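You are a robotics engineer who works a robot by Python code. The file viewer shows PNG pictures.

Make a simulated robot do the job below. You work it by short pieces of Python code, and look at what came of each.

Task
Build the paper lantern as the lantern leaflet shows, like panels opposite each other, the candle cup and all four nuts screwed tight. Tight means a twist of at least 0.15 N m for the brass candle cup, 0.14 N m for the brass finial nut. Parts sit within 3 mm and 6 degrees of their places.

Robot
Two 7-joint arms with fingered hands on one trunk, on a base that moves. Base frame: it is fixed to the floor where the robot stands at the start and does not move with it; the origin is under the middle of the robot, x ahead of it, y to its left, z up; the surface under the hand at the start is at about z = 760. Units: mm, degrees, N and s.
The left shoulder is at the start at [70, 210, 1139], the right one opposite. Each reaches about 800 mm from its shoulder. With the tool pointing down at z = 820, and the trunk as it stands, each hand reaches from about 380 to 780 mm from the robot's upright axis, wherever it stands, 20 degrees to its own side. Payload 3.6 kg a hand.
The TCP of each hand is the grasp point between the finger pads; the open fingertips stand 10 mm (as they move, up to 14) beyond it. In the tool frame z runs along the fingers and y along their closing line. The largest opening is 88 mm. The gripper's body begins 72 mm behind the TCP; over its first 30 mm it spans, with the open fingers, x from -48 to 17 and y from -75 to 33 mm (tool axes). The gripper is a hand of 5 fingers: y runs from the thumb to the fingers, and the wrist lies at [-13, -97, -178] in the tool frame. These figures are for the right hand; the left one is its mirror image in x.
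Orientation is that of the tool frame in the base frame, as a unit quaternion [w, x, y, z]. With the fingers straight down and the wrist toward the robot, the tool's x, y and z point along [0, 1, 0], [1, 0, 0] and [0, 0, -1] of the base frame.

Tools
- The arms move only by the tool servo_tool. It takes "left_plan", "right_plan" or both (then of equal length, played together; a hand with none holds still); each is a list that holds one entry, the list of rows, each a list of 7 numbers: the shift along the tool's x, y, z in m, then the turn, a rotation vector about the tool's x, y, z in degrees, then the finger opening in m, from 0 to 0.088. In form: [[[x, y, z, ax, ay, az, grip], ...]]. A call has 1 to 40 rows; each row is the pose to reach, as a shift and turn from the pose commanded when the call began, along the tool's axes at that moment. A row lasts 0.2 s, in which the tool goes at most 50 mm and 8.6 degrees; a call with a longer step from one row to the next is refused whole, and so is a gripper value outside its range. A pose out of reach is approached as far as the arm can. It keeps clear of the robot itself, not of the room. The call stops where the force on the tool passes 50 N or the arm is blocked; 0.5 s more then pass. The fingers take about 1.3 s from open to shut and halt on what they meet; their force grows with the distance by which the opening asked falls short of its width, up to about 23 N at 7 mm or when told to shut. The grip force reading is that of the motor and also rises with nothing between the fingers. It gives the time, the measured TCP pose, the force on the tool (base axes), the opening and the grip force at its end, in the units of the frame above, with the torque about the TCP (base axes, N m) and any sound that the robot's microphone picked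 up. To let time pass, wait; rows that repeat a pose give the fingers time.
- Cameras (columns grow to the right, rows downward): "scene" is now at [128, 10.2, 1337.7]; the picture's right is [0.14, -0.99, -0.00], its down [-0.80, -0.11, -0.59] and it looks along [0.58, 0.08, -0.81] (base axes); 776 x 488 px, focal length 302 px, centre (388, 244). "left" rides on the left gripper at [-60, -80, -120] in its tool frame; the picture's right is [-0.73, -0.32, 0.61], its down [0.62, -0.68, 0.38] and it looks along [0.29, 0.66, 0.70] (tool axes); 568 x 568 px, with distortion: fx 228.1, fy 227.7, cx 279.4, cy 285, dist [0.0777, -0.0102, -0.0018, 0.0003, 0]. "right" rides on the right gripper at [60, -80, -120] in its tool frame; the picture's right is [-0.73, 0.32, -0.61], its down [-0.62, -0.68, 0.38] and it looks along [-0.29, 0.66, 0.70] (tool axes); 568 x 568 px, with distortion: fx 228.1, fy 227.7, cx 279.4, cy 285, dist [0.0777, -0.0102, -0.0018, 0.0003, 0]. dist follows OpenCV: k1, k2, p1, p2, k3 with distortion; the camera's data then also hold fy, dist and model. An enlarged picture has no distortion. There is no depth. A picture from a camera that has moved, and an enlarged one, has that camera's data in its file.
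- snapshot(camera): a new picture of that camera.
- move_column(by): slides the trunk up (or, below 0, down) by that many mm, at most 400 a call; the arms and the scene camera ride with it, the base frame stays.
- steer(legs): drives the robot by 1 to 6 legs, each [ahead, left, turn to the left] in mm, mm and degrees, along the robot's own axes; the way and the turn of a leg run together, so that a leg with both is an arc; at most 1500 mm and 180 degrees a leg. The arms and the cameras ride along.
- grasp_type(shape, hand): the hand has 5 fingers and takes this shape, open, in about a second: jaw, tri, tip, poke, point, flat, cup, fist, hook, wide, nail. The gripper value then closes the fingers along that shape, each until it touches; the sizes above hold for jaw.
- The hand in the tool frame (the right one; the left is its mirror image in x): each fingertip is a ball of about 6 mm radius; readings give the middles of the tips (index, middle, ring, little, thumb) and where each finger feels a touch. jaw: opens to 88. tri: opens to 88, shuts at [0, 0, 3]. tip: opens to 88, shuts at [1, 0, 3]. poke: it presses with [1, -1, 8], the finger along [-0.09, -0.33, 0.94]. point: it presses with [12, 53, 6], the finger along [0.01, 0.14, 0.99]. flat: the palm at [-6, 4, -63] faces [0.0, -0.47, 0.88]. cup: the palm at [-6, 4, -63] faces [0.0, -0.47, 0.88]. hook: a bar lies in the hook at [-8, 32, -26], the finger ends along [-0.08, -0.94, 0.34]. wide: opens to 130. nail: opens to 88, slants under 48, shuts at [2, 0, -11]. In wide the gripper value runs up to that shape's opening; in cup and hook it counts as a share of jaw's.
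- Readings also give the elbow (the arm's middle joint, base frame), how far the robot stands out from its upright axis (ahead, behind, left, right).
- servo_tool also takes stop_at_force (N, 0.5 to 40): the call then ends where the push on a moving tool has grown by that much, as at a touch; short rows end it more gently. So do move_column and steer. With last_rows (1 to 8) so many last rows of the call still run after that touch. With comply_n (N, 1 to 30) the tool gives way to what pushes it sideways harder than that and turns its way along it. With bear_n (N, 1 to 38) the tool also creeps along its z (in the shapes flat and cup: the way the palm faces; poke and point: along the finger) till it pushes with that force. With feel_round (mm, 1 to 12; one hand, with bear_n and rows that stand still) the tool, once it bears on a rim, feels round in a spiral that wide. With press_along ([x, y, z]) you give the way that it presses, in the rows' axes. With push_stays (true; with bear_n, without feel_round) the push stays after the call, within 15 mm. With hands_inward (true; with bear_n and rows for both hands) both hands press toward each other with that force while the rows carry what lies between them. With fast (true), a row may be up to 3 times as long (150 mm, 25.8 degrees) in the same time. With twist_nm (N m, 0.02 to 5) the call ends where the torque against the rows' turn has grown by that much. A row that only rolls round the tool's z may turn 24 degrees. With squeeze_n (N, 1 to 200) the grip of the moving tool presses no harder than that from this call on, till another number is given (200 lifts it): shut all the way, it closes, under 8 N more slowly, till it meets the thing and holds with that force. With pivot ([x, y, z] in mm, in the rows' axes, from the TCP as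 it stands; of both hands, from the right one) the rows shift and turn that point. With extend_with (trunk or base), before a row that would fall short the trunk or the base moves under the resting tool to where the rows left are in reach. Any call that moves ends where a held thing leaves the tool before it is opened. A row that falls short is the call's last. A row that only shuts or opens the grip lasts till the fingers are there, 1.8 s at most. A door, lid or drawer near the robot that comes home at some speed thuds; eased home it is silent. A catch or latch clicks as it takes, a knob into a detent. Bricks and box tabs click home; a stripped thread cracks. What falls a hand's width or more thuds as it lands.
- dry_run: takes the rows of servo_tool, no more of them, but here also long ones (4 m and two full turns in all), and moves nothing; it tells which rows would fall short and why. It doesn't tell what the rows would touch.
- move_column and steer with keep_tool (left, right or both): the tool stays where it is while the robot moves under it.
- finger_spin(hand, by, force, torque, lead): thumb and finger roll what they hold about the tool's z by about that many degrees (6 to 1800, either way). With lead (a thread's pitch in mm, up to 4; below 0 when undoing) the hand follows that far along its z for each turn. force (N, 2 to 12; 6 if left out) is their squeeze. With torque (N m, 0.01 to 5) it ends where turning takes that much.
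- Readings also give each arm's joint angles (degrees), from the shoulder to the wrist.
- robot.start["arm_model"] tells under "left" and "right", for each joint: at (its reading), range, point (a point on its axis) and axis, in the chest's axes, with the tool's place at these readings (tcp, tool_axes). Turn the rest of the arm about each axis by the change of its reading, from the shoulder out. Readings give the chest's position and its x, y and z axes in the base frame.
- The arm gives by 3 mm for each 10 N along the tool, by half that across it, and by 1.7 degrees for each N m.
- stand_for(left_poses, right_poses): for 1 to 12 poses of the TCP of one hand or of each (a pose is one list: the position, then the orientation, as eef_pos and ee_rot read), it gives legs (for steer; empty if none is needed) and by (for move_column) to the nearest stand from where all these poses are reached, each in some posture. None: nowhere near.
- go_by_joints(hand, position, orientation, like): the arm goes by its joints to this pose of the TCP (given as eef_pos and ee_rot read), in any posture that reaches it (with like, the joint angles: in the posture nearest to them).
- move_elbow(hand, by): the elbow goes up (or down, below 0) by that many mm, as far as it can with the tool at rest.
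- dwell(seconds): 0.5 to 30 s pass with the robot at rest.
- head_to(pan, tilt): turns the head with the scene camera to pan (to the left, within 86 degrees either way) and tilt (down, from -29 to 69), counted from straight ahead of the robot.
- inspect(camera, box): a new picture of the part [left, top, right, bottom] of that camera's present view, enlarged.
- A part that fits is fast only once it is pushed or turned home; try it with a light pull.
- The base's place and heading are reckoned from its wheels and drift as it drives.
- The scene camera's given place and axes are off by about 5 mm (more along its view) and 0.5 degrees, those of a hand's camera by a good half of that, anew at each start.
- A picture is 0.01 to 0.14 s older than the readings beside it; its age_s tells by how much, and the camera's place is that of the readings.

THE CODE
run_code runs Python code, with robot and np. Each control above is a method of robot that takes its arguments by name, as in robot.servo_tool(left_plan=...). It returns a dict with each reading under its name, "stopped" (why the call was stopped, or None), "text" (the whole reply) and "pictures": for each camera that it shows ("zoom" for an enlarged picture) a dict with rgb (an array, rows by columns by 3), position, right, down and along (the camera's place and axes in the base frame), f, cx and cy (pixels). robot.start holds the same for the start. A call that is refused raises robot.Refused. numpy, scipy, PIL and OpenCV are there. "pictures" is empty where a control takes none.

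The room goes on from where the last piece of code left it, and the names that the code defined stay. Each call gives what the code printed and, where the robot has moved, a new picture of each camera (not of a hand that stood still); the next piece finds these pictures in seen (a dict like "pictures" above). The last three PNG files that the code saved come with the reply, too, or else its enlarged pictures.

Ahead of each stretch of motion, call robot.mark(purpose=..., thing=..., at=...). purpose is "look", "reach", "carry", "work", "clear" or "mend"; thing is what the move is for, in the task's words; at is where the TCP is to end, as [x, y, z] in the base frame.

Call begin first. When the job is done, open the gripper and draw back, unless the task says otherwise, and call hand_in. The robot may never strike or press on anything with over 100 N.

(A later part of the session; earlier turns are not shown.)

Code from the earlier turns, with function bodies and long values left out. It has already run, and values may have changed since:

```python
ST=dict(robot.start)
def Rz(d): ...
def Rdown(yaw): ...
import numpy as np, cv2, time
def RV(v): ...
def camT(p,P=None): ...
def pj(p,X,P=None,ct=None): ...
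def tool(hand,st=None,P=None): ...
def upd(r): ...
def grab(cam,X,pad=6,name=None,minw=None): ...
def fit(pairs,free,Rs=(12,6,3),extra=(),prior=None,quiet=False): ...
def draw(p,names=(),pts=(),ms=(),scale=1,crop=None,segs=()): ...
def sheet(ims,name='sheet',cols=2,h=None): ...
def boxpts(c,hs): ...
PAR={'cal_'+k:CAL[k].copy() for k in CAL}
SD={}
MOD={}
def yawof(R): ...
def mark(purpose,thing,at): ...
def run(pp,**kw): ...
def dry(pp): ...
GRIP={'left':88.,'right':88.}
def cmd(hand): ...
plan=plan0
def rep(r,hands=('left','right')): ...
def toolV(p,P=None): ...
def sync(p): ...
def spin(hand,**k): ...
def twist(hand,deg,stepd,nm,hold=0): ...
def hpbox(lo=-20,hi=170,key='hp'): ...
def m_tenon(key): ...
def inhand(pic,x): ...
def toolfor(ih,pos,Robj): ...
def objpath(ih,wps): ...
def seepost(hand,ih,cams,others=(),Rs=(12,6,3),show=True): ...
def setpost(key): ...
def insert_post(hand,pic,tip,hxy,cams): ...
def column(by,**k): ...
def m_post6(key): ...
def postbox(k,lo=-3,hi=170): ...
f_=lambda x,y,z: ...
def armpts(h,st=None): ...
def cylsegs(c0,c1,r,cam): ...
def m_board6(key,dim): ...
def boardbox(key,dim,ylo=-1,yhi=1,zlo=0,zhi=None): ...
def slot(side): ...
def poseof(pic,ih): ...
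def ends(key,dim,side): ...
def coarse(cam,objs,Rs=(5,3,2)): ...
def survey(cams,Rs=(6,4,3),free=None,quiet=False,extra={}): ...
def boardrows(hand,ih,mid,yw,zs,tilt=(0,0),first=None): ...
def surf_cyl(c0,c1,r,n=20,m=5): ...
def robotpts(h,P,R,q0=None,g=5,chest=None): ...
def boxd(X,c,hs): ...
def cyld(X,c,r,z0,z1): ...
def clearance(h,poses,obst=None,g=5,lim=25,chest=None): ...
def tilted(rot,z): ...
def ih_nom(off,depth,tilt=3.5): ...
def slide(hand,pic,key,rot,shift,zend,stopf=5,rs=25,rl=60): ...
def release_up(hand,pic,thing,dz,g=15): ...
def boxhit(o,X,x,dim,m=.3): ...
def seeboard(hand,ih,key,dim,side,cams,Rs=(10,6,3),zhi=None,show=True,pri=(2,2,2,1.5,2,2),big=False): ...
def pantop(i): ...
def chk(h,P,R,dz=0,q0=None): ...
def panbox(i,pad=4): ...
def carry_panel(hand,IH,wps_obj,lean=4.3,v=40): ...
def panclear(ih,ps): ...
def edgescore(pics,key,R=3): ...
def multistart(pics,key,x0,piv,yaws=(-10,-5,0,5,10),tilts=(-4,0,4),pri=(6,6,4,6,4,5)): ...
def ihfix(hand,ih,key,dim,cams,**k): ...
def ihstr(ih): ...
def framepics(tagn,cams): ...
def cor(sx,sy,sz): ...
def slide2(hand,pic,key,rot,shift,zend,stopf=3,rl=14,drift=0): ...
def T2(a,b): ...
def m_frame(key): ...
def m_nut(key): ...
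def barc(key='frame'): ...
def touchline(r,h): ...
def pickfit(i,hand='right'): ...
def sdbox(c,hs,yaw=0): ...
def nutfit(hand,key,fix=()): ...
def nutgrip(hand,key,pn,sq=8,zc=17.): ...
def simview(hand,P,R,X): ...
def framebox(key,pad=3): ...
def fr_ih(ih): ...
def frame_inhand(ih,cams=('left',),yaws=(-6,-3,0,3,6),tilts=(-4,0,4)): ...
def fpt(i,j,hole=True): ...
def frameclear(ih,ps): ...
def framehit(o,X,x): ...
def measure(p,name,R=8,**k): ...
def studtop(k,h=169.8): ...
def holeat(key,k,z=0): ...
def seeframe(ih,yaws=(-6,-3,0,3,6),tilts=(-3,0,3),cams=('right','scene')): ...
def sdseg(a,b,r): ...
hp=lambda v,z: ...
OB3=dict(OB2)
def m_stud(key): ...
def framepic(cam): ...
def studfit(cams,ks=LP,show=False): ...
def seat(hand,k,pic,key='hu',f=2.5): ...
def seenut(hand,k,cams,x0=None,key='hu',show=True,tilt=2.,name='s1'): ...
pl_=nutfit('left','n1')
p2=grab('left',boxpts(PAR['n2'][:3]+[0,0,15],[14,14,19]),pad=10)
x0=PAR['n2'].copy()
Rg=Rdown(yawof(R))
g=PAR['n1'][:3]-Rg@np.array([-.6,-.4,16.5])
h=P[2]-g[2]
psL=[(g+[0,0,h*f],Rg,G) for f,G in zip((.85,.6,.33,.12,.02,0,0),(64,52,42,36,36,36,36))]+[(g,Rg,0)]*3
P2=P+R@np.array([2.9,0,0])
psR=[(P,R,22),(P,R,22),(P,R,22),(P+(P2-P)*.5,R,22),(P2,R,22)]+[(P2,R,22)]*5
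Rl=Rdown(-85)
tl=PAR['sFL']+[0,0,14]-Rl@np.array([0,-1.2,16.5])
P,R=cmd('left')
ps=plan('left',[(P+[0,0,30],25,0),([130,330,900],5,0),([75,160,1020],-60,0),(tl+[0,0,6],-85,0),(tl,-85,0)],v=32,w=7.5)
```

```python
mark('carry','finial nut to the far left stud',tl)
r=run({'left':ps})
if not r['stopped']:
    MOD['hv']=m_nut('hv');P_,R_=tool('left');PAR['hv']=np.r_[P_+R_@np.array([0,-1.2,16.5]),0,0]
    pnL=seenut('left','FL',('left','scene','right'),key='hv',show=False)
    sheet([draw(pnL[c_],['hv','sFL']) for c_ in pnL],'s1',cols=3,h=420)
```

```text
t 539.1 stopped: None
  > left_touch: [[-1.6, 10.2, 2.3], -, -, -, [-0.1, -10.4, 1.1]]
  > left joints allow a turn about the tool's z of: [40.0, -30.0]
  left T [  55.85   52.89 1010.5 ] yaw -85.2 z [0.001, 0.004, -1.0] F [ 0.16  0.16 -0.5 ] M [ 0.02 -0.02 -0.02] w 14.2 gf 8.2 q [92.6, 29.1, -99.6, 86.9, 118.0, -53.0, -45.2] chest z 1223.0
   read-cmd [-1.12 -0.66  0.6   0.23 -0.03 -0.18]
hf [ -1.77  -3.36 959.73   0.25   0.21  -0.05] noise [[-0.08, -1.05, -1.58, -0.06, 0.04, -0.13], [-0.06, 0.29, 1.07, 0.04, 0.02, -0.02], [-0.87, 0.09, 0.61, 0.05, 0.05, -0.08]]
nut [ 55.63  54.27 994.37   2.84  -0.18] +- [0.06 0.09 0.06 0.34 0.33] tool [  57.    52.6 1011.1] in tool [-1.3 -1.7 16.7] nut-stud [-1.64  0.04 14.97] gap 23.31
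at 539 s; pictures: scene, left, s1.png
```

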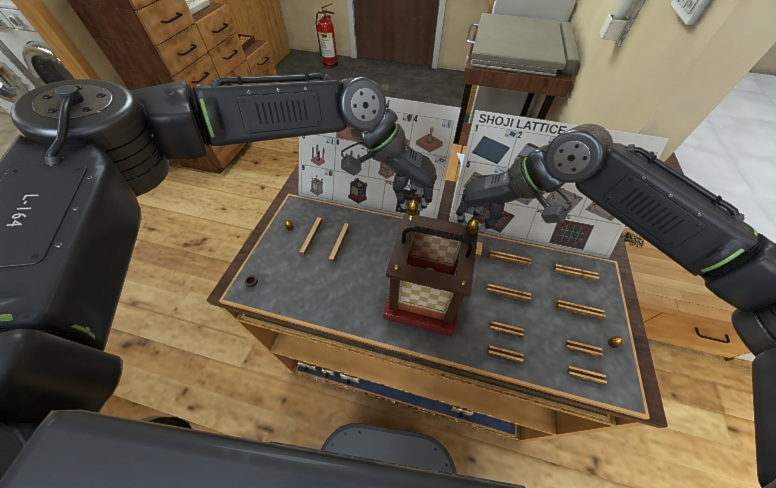

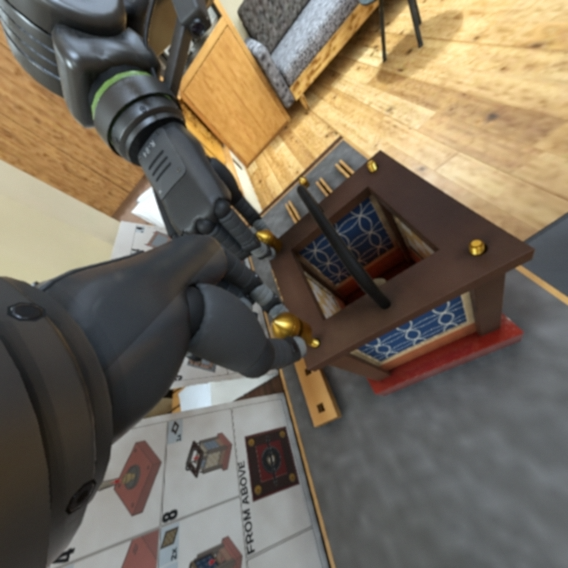

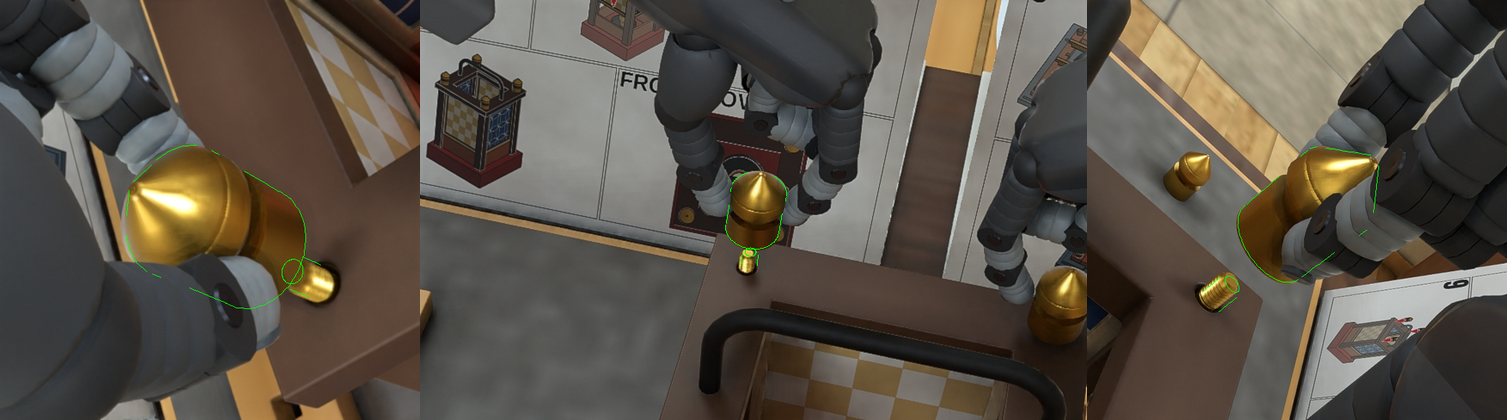

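```python
x0=PAR['sFL'].copy()
fit([(pnL[c_],'sFL') for c_ in pnL],{'sFL':[0,1]},Rs=(10,6,3),quiet=True);print(x0,PAR['sFL'],SD['sFL'],'nut-stud',PAR['hv'][:3]-PAR['sFL'])
sheet([draw(pnL[c_],['hv','sFL']) for c_ in pnL],'s1',cols=3,h=420)
if np.linalg.norm(PAR['sFL']-x0)<1.6:
    mark('carry','finial nut onto the far left stud',toolV(pnL['left'])[0]+PAR['sFL']-PAR['hv'][:3]-[0,0,4])
    r=seat('left','FL',pnL['left'],key='hv')
```

```text
[ 57.27  54.23 979.4 ] [ 56.66  55.43 979.4 ] [0.06 0.07 0.  ] nut-stud [-1.03 -1.16 14.97]
visual-cmd [ 0.05 -0.97  1.17] [ 0.2  -0.07 -0.13]
t 541.9 stopped: stopped in row 11 (left hand): the force on the tool changed by as much as was asked; the commanded pose now lies on the row's line, as far along as the tool got
  > left_touch: [[-1.1, 8.6, 3.4], -, -, -, [-1.4, -10.6, 1.6]]
  > left joints allow a turn about the tool's z of: [40.0, -30.0]
  > stopped in row 11 (left hand): the force on the tool changed by as much as was asked; the commanded pose now lies on the row's line, as far along as the tool got
  left T [ 58.04  53.39 992.6 ] yaw -85.2 z [0.001, 0.004, -1.0] F [ 0.4  -0.67  1.  ] M [-0.05  0.02  0.02] w 13.9 gf 7.8 q [90.3, 28.7, -99.6, 85.9, 116.8, -51.9, -46.2] chest z 1223.0
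went down 17.899999999999977 tip at 14.972910654266343
at 542 s; pictures: scene, left, s1.png
```

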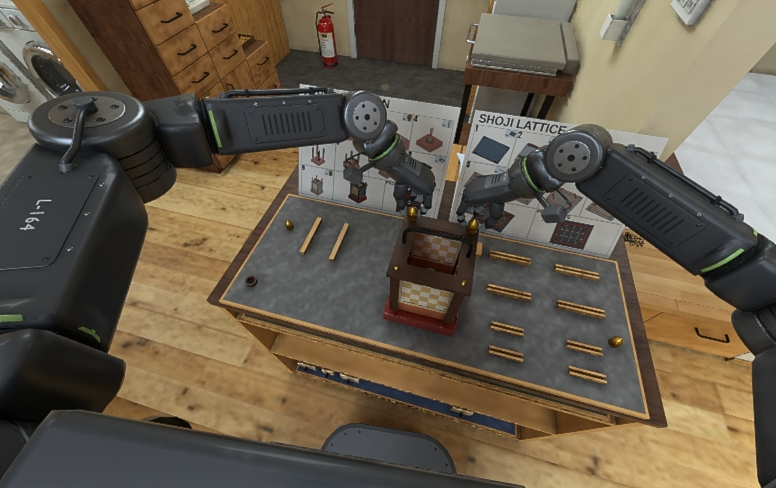

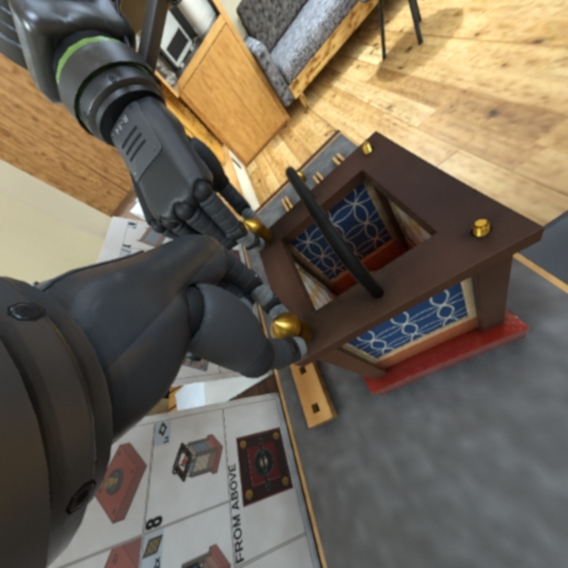

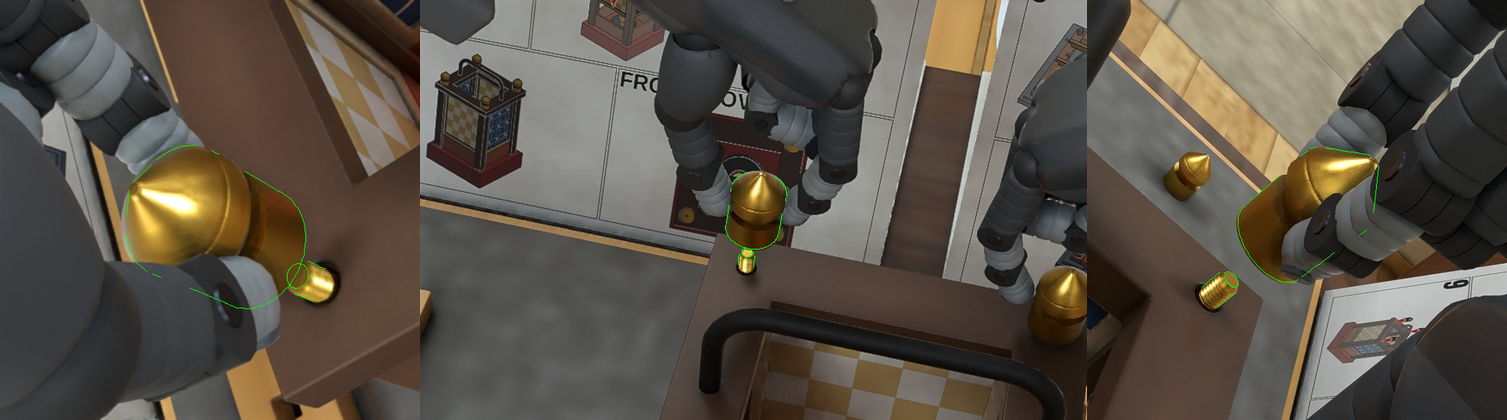

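```python
C3=('left','scene','right')
pnL=seenut('left','FL',C3,np.r_[PAR['sFL']-[0,0,4],1,0],key='hv',show=False)
pnR=seenut('right','FR',C3,np.r_[PAR['sFR']-[0,0,4.3],0,0],key='hu',show=False)
sheet([draw(pnL[c_],['hv']) for c_ in pnL]+[draw(pnR[c_],['hu']) for c_ in pnR],'s1',cols=3,h=420)
```

```text
hf [ -1.69  -3.88 959.73   0.12   0.21  -0.05] noise [[-0.09, -1.58, 1.42, -0.01, -0.01, -0.02], [-0.54, 0.21, 0.99, 0.02, 0.03, -0.07], [-0.78, -0.0, 0.94, 0.08, 0.02, -0.11]]
nut [ 56.86  53.52 975.54   0.85  -0.03] +- [0.05 0.09 0.06 0.42 0.31] tool [ 58.4  52.3 992.4] in tool [-1.4 -1.3 16.9] nut-stud [-0.02 -1.26 -3.86] gap 4.48
hf [ -1.7   -4.02 959.73   0.11   0.21  -0.05] noise [[-0.15, -1.7, 1.48, -0.01, -0.02, -0.0], [-0.33, 0.31, 0.97, 0.03, 0.02, -0.04], [-0.83, 0.06, 0.79, 0.06, 0.03, -0.1]]
nut [ 57.4  -62.11 975.23   0.46  -0.49] +- [0.05 0.08 0.06 0.41 0.33] tool [ 58.2 -60.8 990.2] in tool [ 0.7 -1.4 15. ] nut-stud [ 0.5   0.87 -4.17] gap 4.17
at 542 s; pictures: s1.png
```

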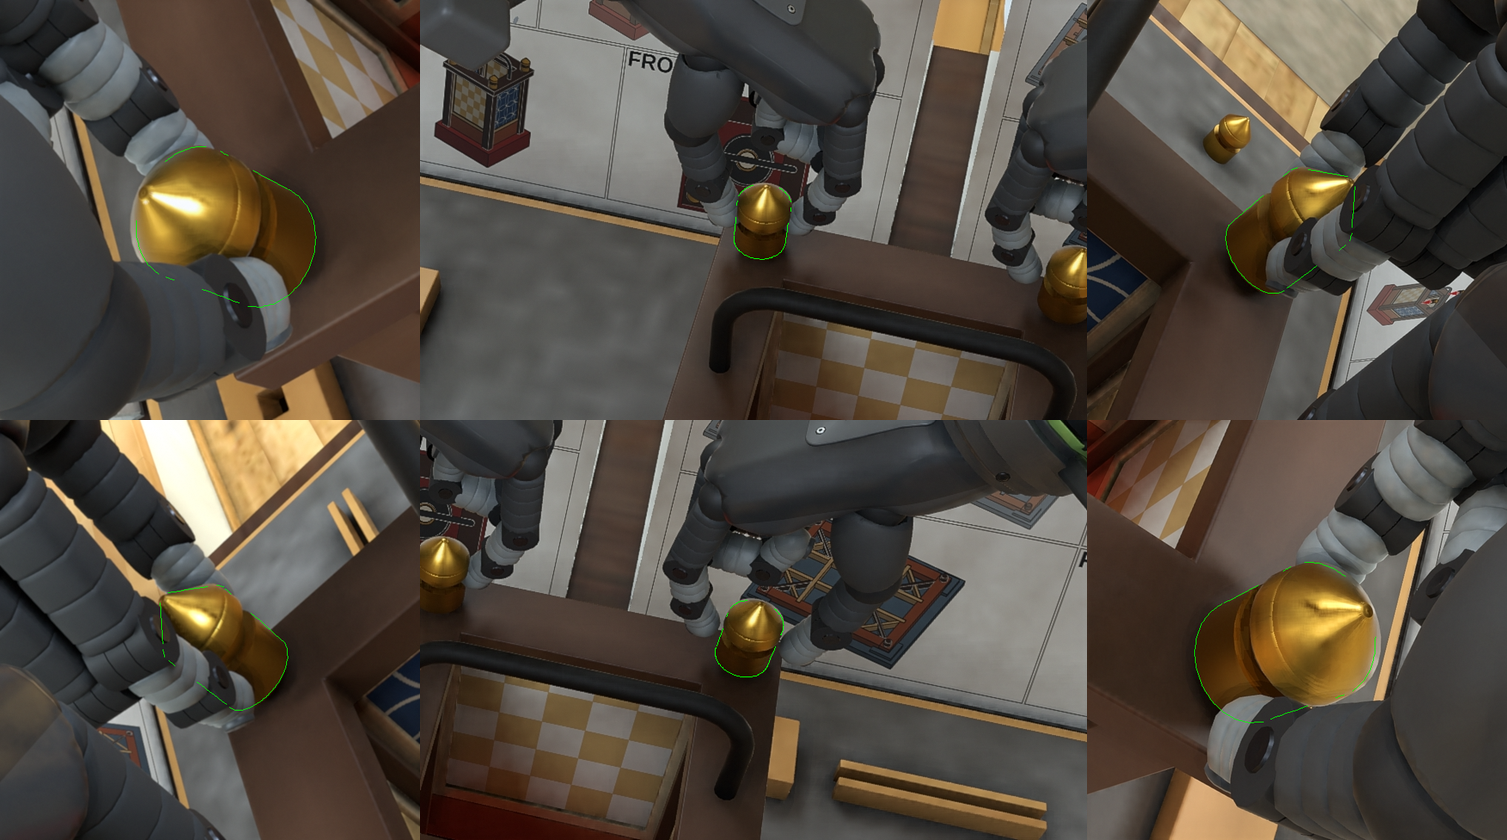

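```python
mark('work','far right finial nut',tool('right')[0]-[0,0,2])
r=spin('right',by=720,lead=1.0,force=6,torque=0.05)
print([l for l in r['text'].split('\n') if any(w in l for w in('roll','stroke','stop','sound','heard'))])
pnR=seenut('right','FR',C3,PAR['hu']-[0,0,2,0,0],key='hu',show=False)
sheet([draw(pnR[c_],['hu']) for c_ in pnR],'s1',cols=3,h=420)
```

```text
t 579.9 stopped: None
  > left_mean force: [0.03, 0.07, -0.31]
  > left_touch: [[-1.1, 7.9, 3.9], -, -, -, [-0.9, -10.5, 2.3]]
  > right_mean force: [0.02, -0.01, 0.35]
  > fingers rolled: 719.0
  > strokes: 18
  right T [ 58.05 -60.57 989.6 ] yaw 84.8 z [-0.0, -0.002, -1.0] F [-0.21  0.6   0.  ] M [ 0.01 -0.   -0.02] w 22.6 gf 0.0 q [65.1, 44.4, -66.1, 100.2, 90.9, -65.7, -29.3] chest z 1223.0
[[6.8, 16.6, 2.9], [-6.3, -2.3, -41.7], [-21.3, -5.9, -50.2], [-30.9, -6.6, -53.5], [-5.8, -18.5, 3.4]]
['fingers rolled: 719.0', 'strokes: 18']
hf [ -1.96  -4.14 959.73   0.2    0.21  -0.05] noise [[-0.31, -1.59, 1.53, -0.03, 0.02, -0.02], [-0.22, -0.05, 1.2, 0.01, 0.0, -0.02], [-1.1, -0.19, 0.8, 0.16, -0.02, -0.05]]
nut [ 55.85 -62.58 972.66   1.12  -0.41] +- [0.06 0.07 0.07 0.38 0.33] tool [ 58.3 -60.6 988.9] in tool [ 2.2 -2.2 16.2] nut-stud [-0.87  0.43 -6.74] gap 1.6
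at 580 s; pictures: scene, s1.png
```

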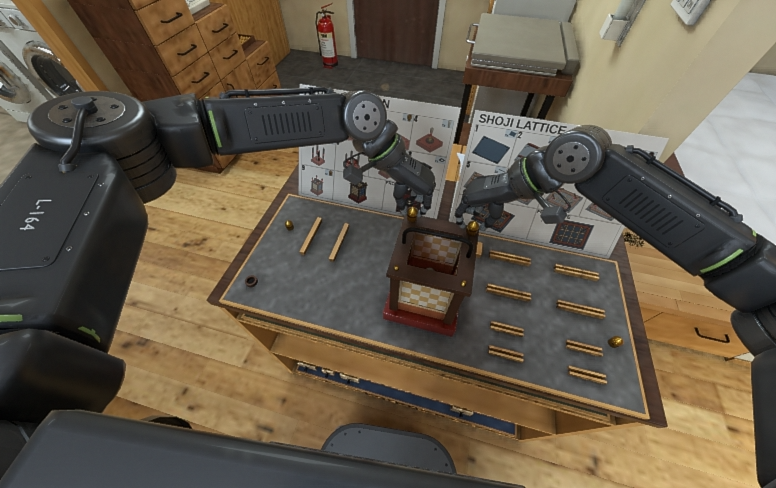

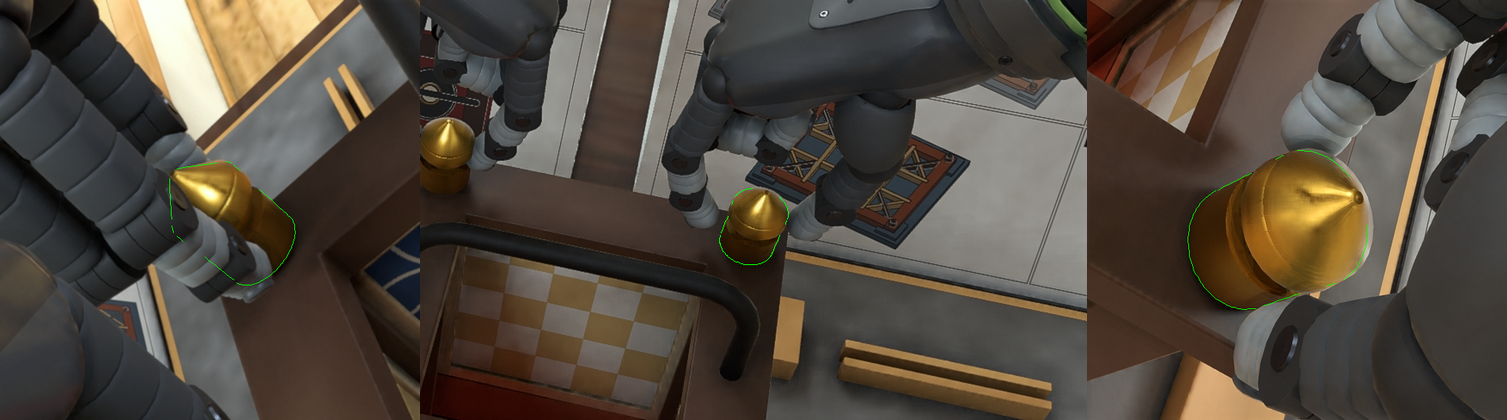

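```python
r=spin('right',by=440,lead=1.25,force=6,torque=0.05)
print([l for l in r['text'].split('\n') if any(w in l for w in('roll','stroke','stop','sound','heard'))])
pnR=seenut('right','FR',C3,PAR['hu']-[0,0,1.5,0,0],key='hu',show=False)
sheet([draw(pnR[c_],['hu']) for c_ in pnR],'s1',cols=3,h=420)
```

```text
t 606.6 stopped: None
  > left_mean force: [-0.38, 0.97, 0.21]
  > left_touch: [[-1.1, 9.4, 2.9], -, -, -, [0.6, -11.0, 1.8]]
  > right_mean force: [0.46, -1.11, -0.01]
  > fingers rolled: 443.0
  > strokes: 12
  right T [ 57.96 -60.22 988.6 ] yaw 84.8 z [-0.0, -0.002, -1.0] F [-0.02  0.85 -0.5 ] M [ 0.02  0.   -0.01] w 19.8 gf 0.0 q [65.0, 44.4, -66.1, 100.1, 90.9, -65.6, -29.4] chest z 1223.0
[[5.0, 17.1, 3.5], [-8.1, -3.3, -42.6], [-20.8, -6.0, -48.9], [-30.9, -6.6, -53.5], [-5.6, -17.0, 3.0]]
['fingers rolled: 443.0', 'strokes: 12']
hf [ -1.58  -3.31 959.73  -0.16   0.21  -0.05] noise [[-0.11, -1.81, 1.73, 0.02, -0.03, 0.01], [0.45, 0.62, 0.96, 0.06, -0.04, -0.01], [-1.07, 0.32, 1.09, 0.05, -0.01, -0.12]]
nut [ 57.35 -62.01 971.3    1.27  -0.73] +- [0.06 0.08 0.08 0.41 0.38] tool [ 58.3 -60.8 987.7] in tool [ 0.9 -1.3 16.4] nut-stud [ 0.62  0.54 -8.1 ] gap 0.24
at 607 s; pictures: scene, right, s1.png
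```

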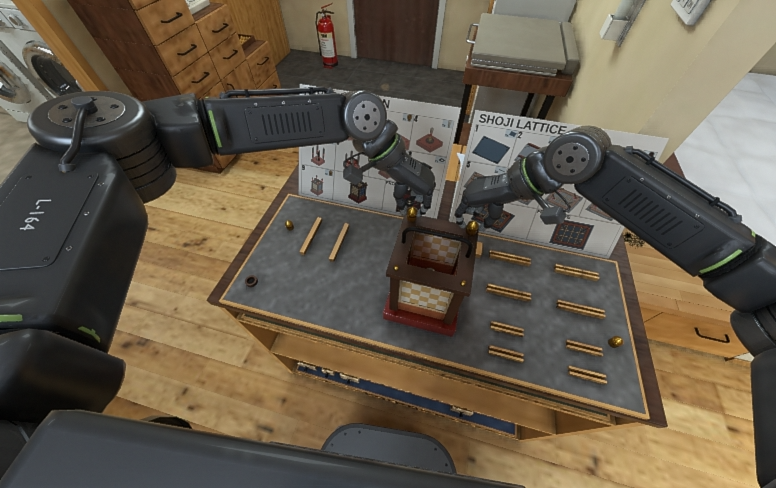

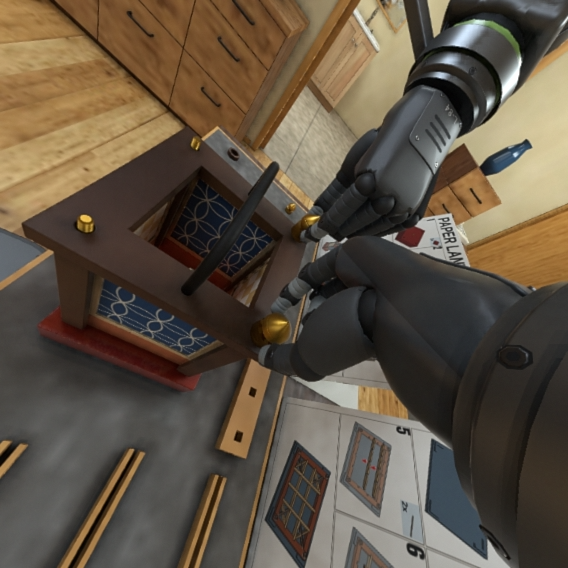

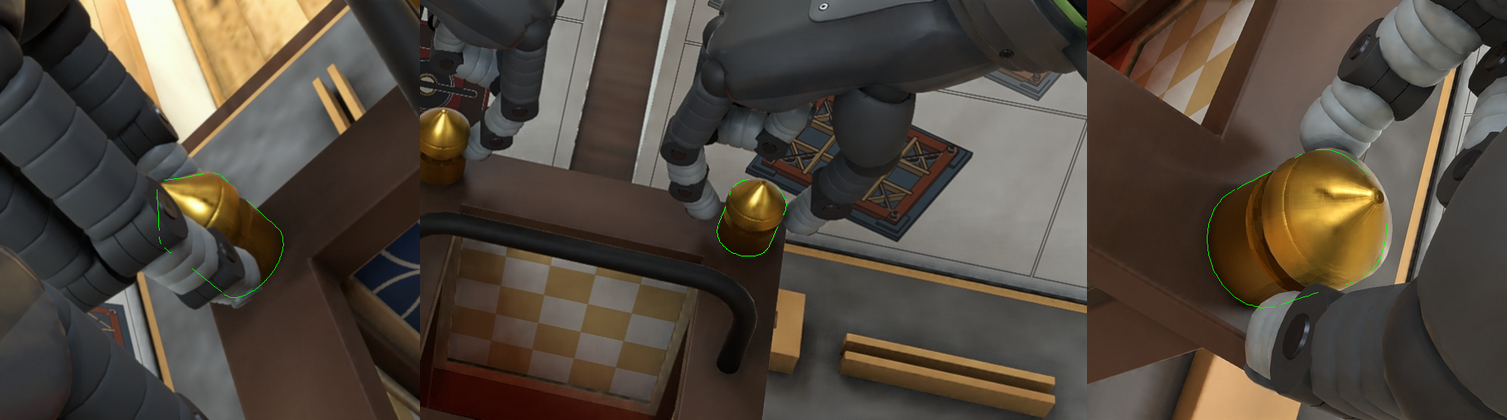

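```python
def tighten(hand,deg=60,nm=0.19,sq=20):
    P,R=cmd(hand)
    r=run({hand:[(P,R,0)]*2},squeeze_n=sq);print(ST[hand+'_fingertips'],ST[hand+'_moment'])
    m0=np.array(ST[hand+'_moment'])
    r=twist(hand,deg,2,nm);print(ST[hand+'_fingertips'],'moment',ST[hand+'_moment'],[l for l in r['text'].split('\n') if any(w in l for w in('sound','heard','crack','click'))]);return r
r=tighten('right')
```

```text
t 608.2 stopped: None
  > left_mean force: [-0.63, 0.96, -0.07]
  > left_touch: [[-0.5, 8.9, 3.2], -, -, -, [0.0, -10.6, 1.8]]
  > right_mean force: [0.99, -0.66, 0.01]
  > right_touch: [[1.0, 10.0, 3.3], -, -, -, [0.8, -9.0, 0.0]]
  > right joints allow a turn about the tool's z of: [180.0, -70.0]
  right T [ 58.27 -60.54 988.3 ] yaw 84.8 z [-0.002, 0.002, -1.0] F [ 1.27 -1.19  0.7 ] M [ 0.05 -0.03 -0.01] w 13.3 gf 19.4 q [64.9, 44.5, -66.1, 100.1, 90.9, -65.5, -29.6] chest z 1223.0
   read-cmd [ 0.31 -0.32 -0.3   0.25  0.06 -0.  ]
[[0.0, 12.6, 2.8], [-6.7, -2.7, -46.1], [-21.0, -6.1, -52.6], [-30.5, -6.4, -56.2], [-0.1, -12.7, 1.6]] [0.06, -0.01, -0.01]
t 614.7 stopped: None
  > left_touch: [[-0.4, 8.0, 3.1], -, -, -, [-1.1, -12.3, 2.2]]
  > right_touch: [[1.4, 10.2, 2.8], -, -, -, [0.4, -9.6, -1.5]]
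  > right joints allow a turn about the tool's z of: [120.0, -130.0]
  right T [ 58.09 -61.96 988.  ] yaw 24.9 z [0.001, 0.007, -1.0] F [ 0.46 -5.58  1.  ] M [ 0.05 -0.09  0.1 ] w 12.1 gf 19.9 q [67.8, 45.6, -75.3, 118.8, 45.7, -73.6, 55.7] chest z 1225.3
   read-cmd [ 0.12 -1.74 -0.6   0.52 -0.09  0.1 ]
turned 59.903785434351356
[[0.0, 12.6, 2.8], [-6.6, -2.2, -49.3], [-22.0, -3.0, -54.6], [-31.4, -4.0, -59.1], [-1.6, -11.2, 2.1]] moment [0.08, -0.07, 0.1] []
at 615 s; pictures: scene, right
```

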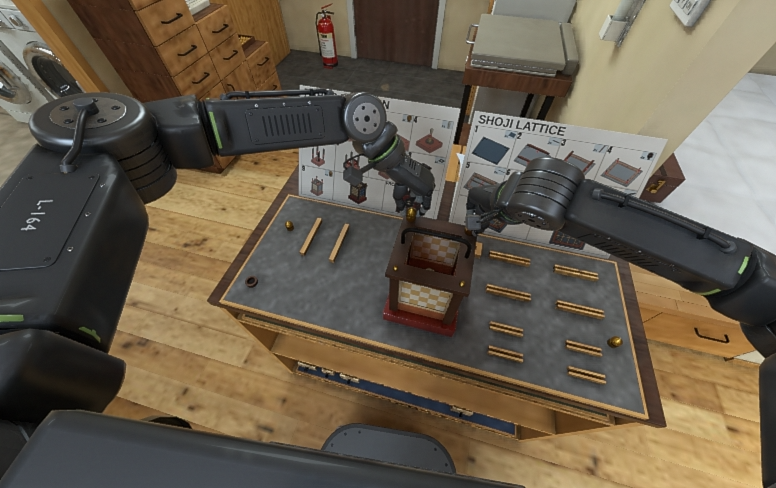

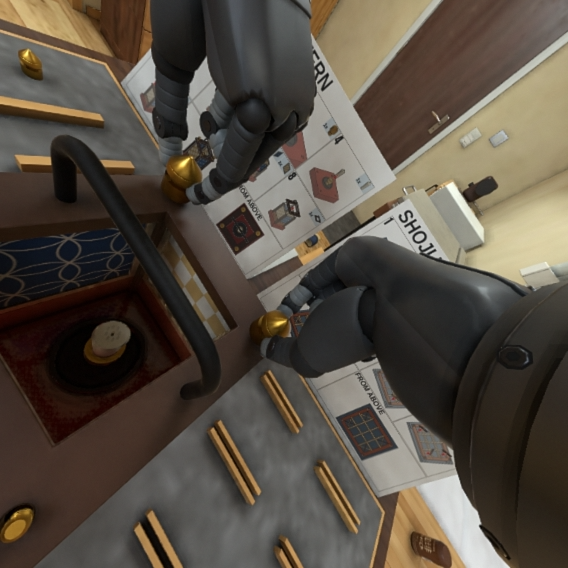

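```python
r=upd(robot.dwell(seconds=0.6));rep(r,['left','right'])
print(r['text'])
b0=PAR['base'].copy() if 'base' in PAR else None;print(b0,PAR['bdim'])
pnR=seenut('right','FR',C3,PAR['hu'],key='hu',show=False)
pb=grab('scene',boxpts([0,-3,880],[85,85,110]));pbl=grab('left',boxpts([0,-3,800],[85,85,30]))
sheet([draw(pnR[c_],['hu']) for c_ in pnR]+[draw(pb,['base','hf']),draw(pbl,['base','hf'])],'s1',cols=3,h=420)
```

```text
t 615.3 stopped: None
  > left_mean force: [-0.78, 3.53, -0.27]
  > left_touch: [[-1.3, 8.1, 2.7], -, -, -, [-1.1, -12.4, 2.5]]
  > right_mean force: [2.1, -5.12, 0.61]
  > right_touch: [[1.0, 10.7, 3.1], -, -, -, [-0.4, -9.7, 0.5]]
  left T [ 58.12  53.9  992.4 ] yaw -85.0 z [0.001, 0.004, -1.0] F [0.88 4.89 0.  ] M [-0.03  0.01 -0.02] w 12.9 gf 7.7 q [90.1, 28.7, -99.8, 85.8, 116.7, -51.8, -46.4] chest z 1225.3
  right T [ 58.09 -61.96 988.  ] yaw 24.9 z [-0.0, 0.006, -1.0] F [-1.14 -5.01  0.1 ] M [ 0.06 -0.05  0.11] w 12.1 gf 19.8 q [67.9, 45.6, -75.4, 118.8, 45.7, -73.6, 55.7] chest z 1225.3
time_s: 615.3
left_eef_pos: [491.2, 67.4, 992.4]
left_ee_rot: [-0.002, 0.977, 0.212, 0.0]
left_wrist_force: [-0.8, 4.9, 0.0]
left_mean force: [-0.78, 3.53, -0.27]
left_moment: [-0.03, 0.0, -0.02]
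left_width: 12.9
left_gripper_force: 7.7
left_shape: tip
left_fingertips: [[0.0, 11.5, 3.1], [6.3, -1.5, -49.1], [21.4, -3.7, -54.5], [30.4, -5.5, -59.3], [-1.2, -14.5, 3.3]]
left_touch: [[-1.3, 8.1, 2.7], -, -, -, [-1.1, -12.4, 2.5]]
left_joint angles: [90.1, 28.7, -99.8, 85.8, 116.7, -51.8, -46.4]
left_elbow: [197.7, 280.3, 1221.6]
right_eef_pos: [529.9, -41.8, 988.0]
right_ee_rot: [-0.002, 0.387, 0.922, 0.002]
right_wrist_force: [0.6, -5.1, 0.1]
right_mean force: [2.1, -5.12, 0.61]
right_moment: [0.07, -0.03, 0.11]
right_width: 12.1
right_gripper_force: 19.8
right_shape: tip
right_fingertips: [[0.0, 12.6, 2.8], [-6.6, -2.2, -49.3], [-22.0, -3.0, -54.6], [-31.4, -4.0, -59.1], [-1.6, -11.2, 2.1]]
right_touch: [[1.0, 10.7, 3.1], -, -, -, [-0.4, -9.7, 0.5]]
right_joint angles: [67.9, 45.6, -75.4, 118.8, 45.7, -73.6, 55.7]
right_elbow: [475.8, -411.1, 1146.4]
trunk travel left (down, up): [-759.0, 181.0]
robot x, y, heading: [31.4, -176.7, 26.9]
stands out: [592.0, 267.0, 402.0, 479.0]
chest position: [34.7, -176.5, 1225.3]
chest axes: [[0.8927, 0.4506, -0.0033], [-0.4506, 0.8927, 0.0007], [0.0033, 0.0008, 1.0]]
head pan, tilt: [7.8, 53.9]
[ -0.53  -3.09   0.39 809.2 ] [78.   58.16  5.26]
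hf [ -1.48  -2.4  959.73  -0.18   0.21  -0.05] noise [[-0.21, -1.94, 1.67, -0.04, -0.01, -0.01], [0.57, 0.69, 1.2, 0.06, -0.05, -0.02], [-0.39, 0.11, 0.6, -0.01, -0.05, 0.03]]
nut [ 56.92 -60.91 971.32   0.34   0.64] +- [0.07 0.05 0.07 0.35 0.34] tool [ 58.3 -62.7 987.5] in tool [ 2.1 -0.5 16.2] nut-stud [ 0.1   0.75 -8.08] gap 0.26
at 615 s; pictures: scene, s1.png
```

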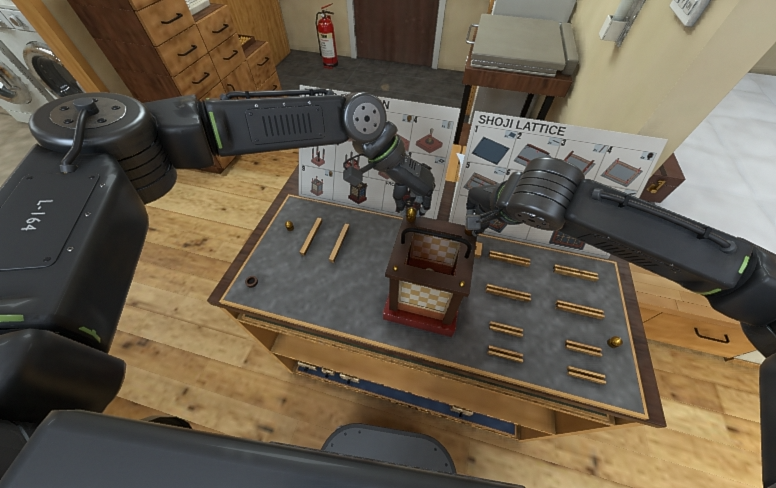

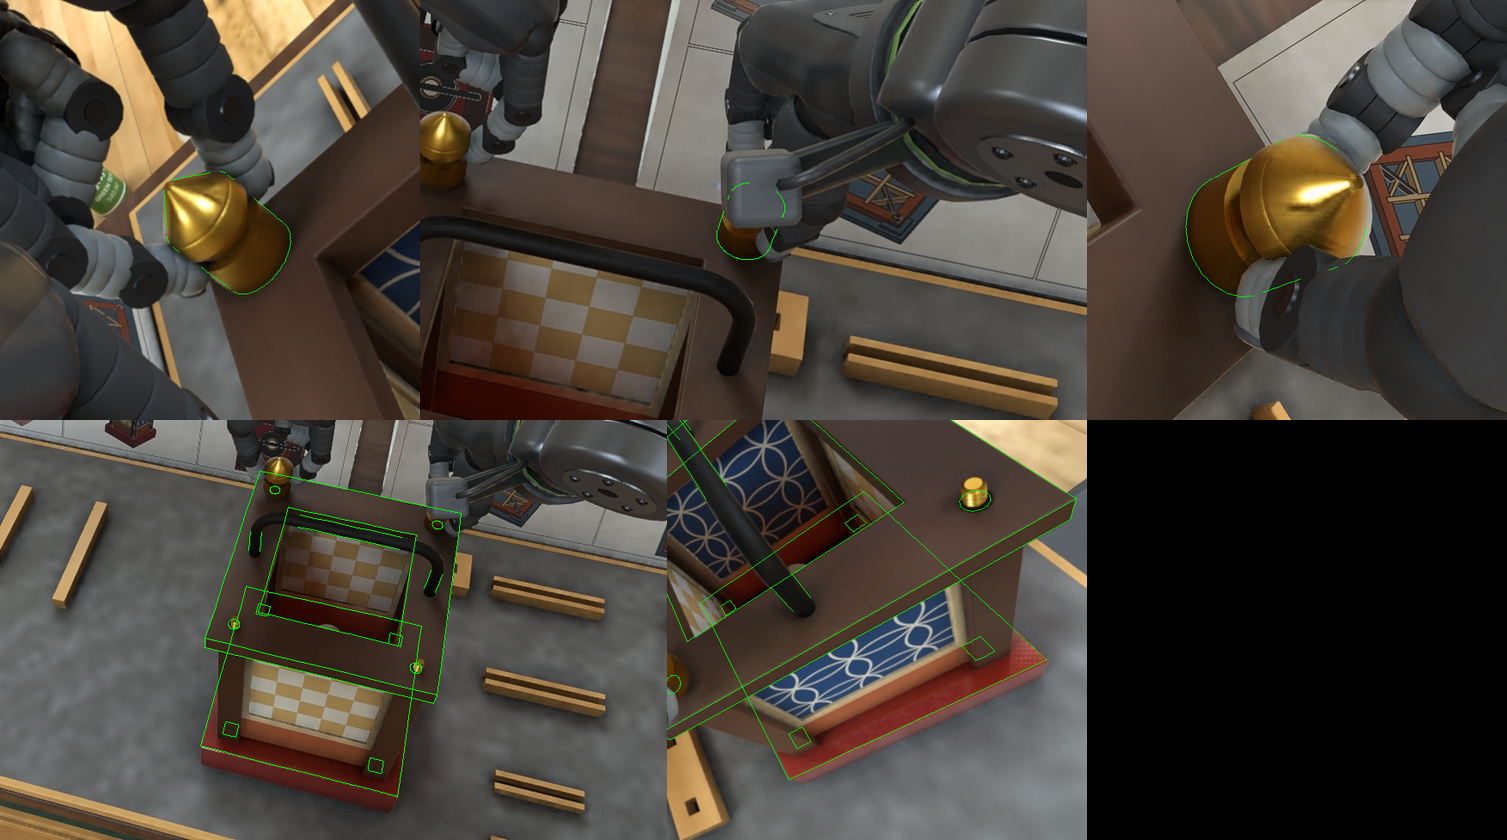

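```python
def twist2(hand,deg,d,nm,stepd=2,nsh=3):
    P,R=cmd(hand);n=int(np.ceil(deg/stepd));d=np.array(d,float)
    ps=[(P+d*min(1,k/nsh),Rz(-deg*k/n)@R,GRIP[hand]) for k in range(1,n+1)]
    y0=yawof(tool(hand)[1]);r=run({hand:ps},twist_nm=nm);print('turned',y0-yawof(tool(hand)[1]),ST[hand+'_fingertips'],'moment',ST[hand+'_moment'],[l for l in r['text'].split('\n') if any(w in l for w in('sound','heard','crack','click'))]);return r
pA=pnR
r=twist2('right',26,[0,-2.5,0],0.09)
ms_=[]
for i in range(4):
    r=upd(robot.snapshot(camera='scene'));ms_.append(list(ST['right_moment'])+list(ST['right_wrist_force']))
print(np.array(ms_))
```

```text
t 618.4 stopped: None
  > left_touch: [[-1.6, 6.3, 1.9], -, -, -, [-0.4, -13.0, 2.5]]
  > right_touch: [[1.9, 9.1, 2.3], -, -, -, [-0.2, -7.1, -0.6]]
  > right joints allow a turn about the tool's z of: [90.0, -160.0]
  right T [ 57.7  -65.43 988.  ] yaw -1.1 z [0.0, 0.0, -1.0] F [-1.43 -8.83  0.6 ] M [ 0.02 -0.06  0.08] w 11.4 gf 20.0 q [91.4, 39.3, -101.6, 119.0, 48.0, -80.9, 94.6] chest z 1218.8
   read-cmd [-0.26 -2.71 -0.6   0.09 -0.07  0.03]
turned 26.06843745567553 [[-0.2, 11.3, 2.4], [-6.6, -2.2, -49.3], [-22.0, -3.0, -54.6], [-31.4, -4.0, -59.1], [-1.4, -8.6, 2.2]] moment [0.04, -0.05, 0.08] []
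[[ 0.04 -0.05  0.08  1.6  -8.8   0.6 ]
 [ 0.04 -0.05  0.08  1.6  -8.8   0.6 ]
 [ 0.04 -0.05  0.08  1.6  -8.8   0.6 ]
 [ 0.04 -0.05  0.08  1.6  -8.8   0.6 ]]
at 618 s; pictures: scene, right
```

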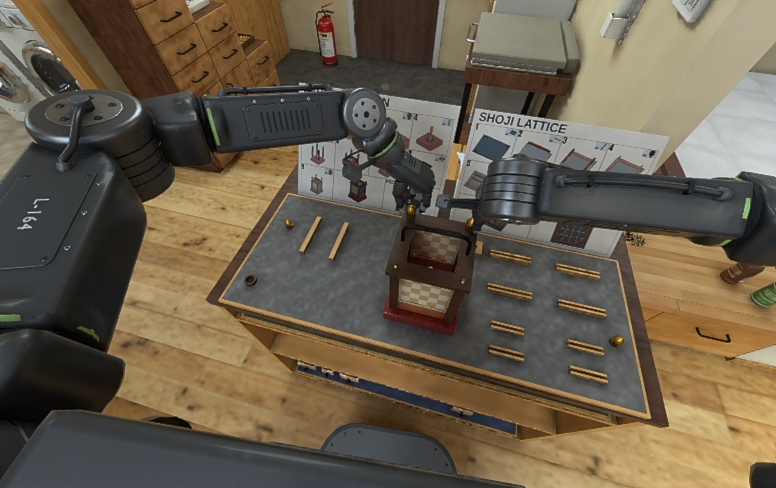

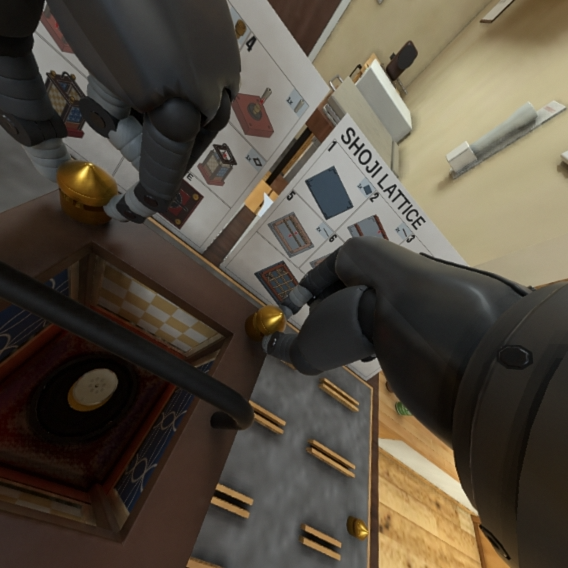

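```python
pnR=seenut('right','FR',C3,PAR['hu'],key='hu',show=False)
pB_=pnR
P,R=cmd('right')
mark('mend','far right finial nut',P)
r=run({'right':[(P,R,28)]})
sheet([draw(pA[c_],[]) for c_ in pA]+[draw(pnR[c_],[]) for c_ in pnR],'s1',cols=3,h=480)
```

```text
hf [ -0.35  -1.89 959.73   0.37   0.21  -0.05] noise [[1.06, -1.58, 0.72, -0.19, 0.02, 0.14], [0.11, 2.43, 1.38, 0.2, -0.02, -0.01], [-0.42, -0.77, 1.11, 0.25, 0.09, 0.12]]
nut [ 58.53 -59.43 971.31   0.85   1.72] +- [0.06 0.06 0.08 0.33 0.27] tool [ 58.8 -66.7 986.6] in tool [ 7.2 -0.4 15.3] nut-stud [ 0.03  1.16 -8.09] gap 0.25
t 620.1 stopped: None
  > left_mean force: [-0.26, 1.59, -1.06]
  > left_touch: [[-0.7, 8.3, 3.2], -, -, -, [-1.0, -10.6, 1.8]]
  > right_mean force: [0.65, -2.69, 0.23]
  > right joints allow a turn about the tool's z of: [90.0, -160.0]
  right T [ 57.53 -62.93 988.  ] yaw -1.0 z [-0.002, 0.003, -1.0] F [ 0.59 -0.42  0.7 ] M [-0.03 -0.02  0.01] w 31.3 gf 0.1 q [91.4, 38.9, -101.6, 118.7, 48.2, -81.0, 94.7] chest z 1219.0
   read-cmd [-0.43 -0.21 -0.6   0.28  0.06  0.19]
at 620 s; pictures: scene, right, s1.png
```

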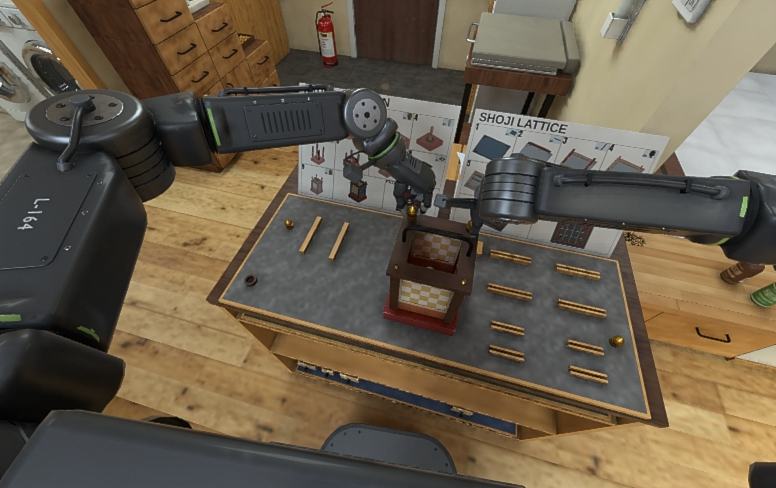

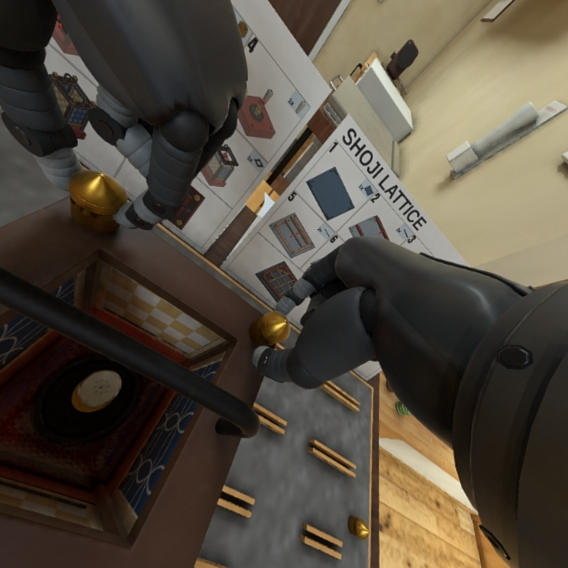

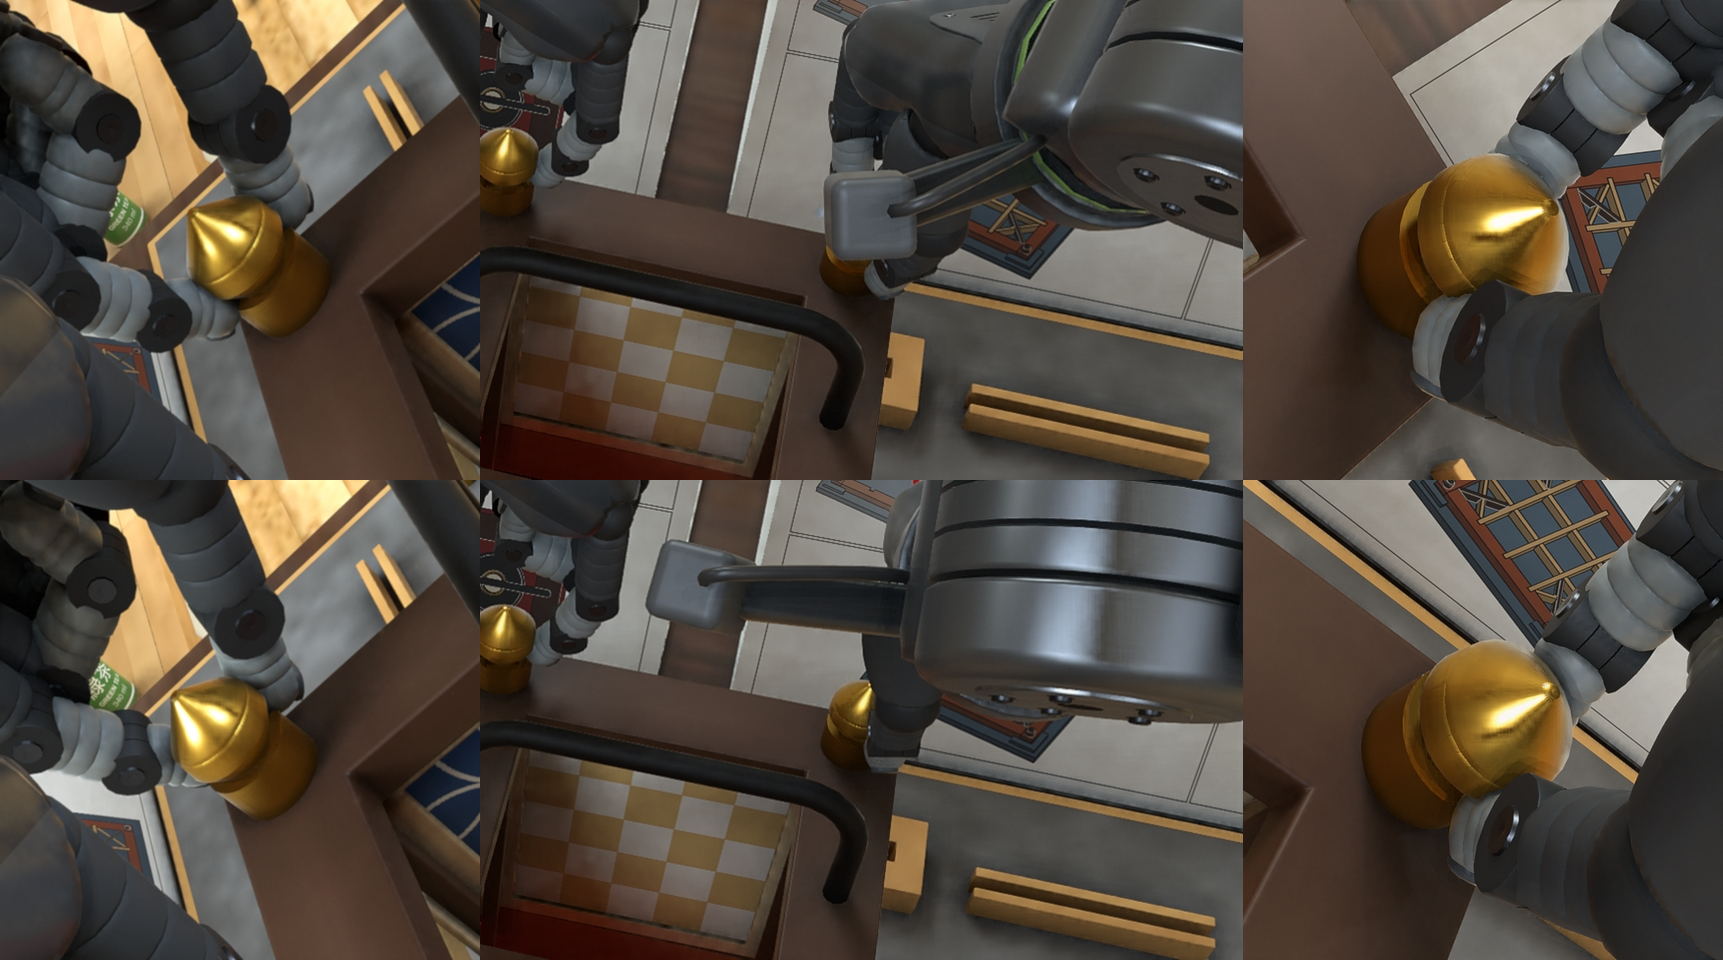

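```python
import cv2
from PIL import Image
def unwrap(p,x,zs=np.linspace(31,0,160),n=720):
    r1,h1,r2,z2,z3,H=PAR['udim'];rr=np.interp(zs,[0,11,11.5,14,15,18,20,31.2],[9.9,9.9,7.5,7.5,8.5,10.1,10.1,.8])
    an=np.radians(np.arange(n)*360/n);R=RV([x[3],x[4],0])
    X=np.stack([rr[:,None]*np.cos(an),rr[:,None]*np.sin(an),np.repeat(zs[:,None],n,1)],-1).reshape(-1,3)@R.T+x[:3]
    uv=pj(p,X).reshape(len(zs),n,2).astype(np.float32)
    im=cv2.remap(p['rgb'],uv[...,0],uv[...,1],cv2.INTER_CUBIC).astype(float)
    cam=camT(p)[0];ph=np.arctan2(cam[1]-x[1],cam[0]-x[0]);m=np.cos(an-ph)>-.2
    return im,m
xs={'A':np.array([56.92,-60.91,971.32,.34,.64]),'B':np.array([58.53,-59.43,971.31,.85,1.72])}
rowsI=[]
for p,x in((pA['right'],xs['A']),(pB_['right'],xs['B']),(pA['left'],xs['A']),(pB_['left'],xs['B'])):
    im,m=unwrap(p,x);g_=np.log(im.mean(2)+8);hp_=g_-cv2.GaussianBlur(g_,(0,0),8)
    e=np.clip(128+hp_*900,0,255)*m[None]
    rowsI.append(np.concatenate([np.clip(im*1.3,0,255),np.repeat(e[...,None],3,2)],1))
Image.fromarray(np.concatenate(rowsI).astype(np.uint8)).save('s2.png')
sheet([draw(pA['right'],[]),draw(pB_['right'],[])],'s1',cols=2,h=760)
print(PAR['cdim'],PAR['kdim'],pA['right']['rgb'].shape)
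```

```text
[14.    9.52 31.55 15.37  9.19] [11.39  8.51 57.14] (568, 568, 3)
at 620 s; pictures: s2.png, s1.png
```

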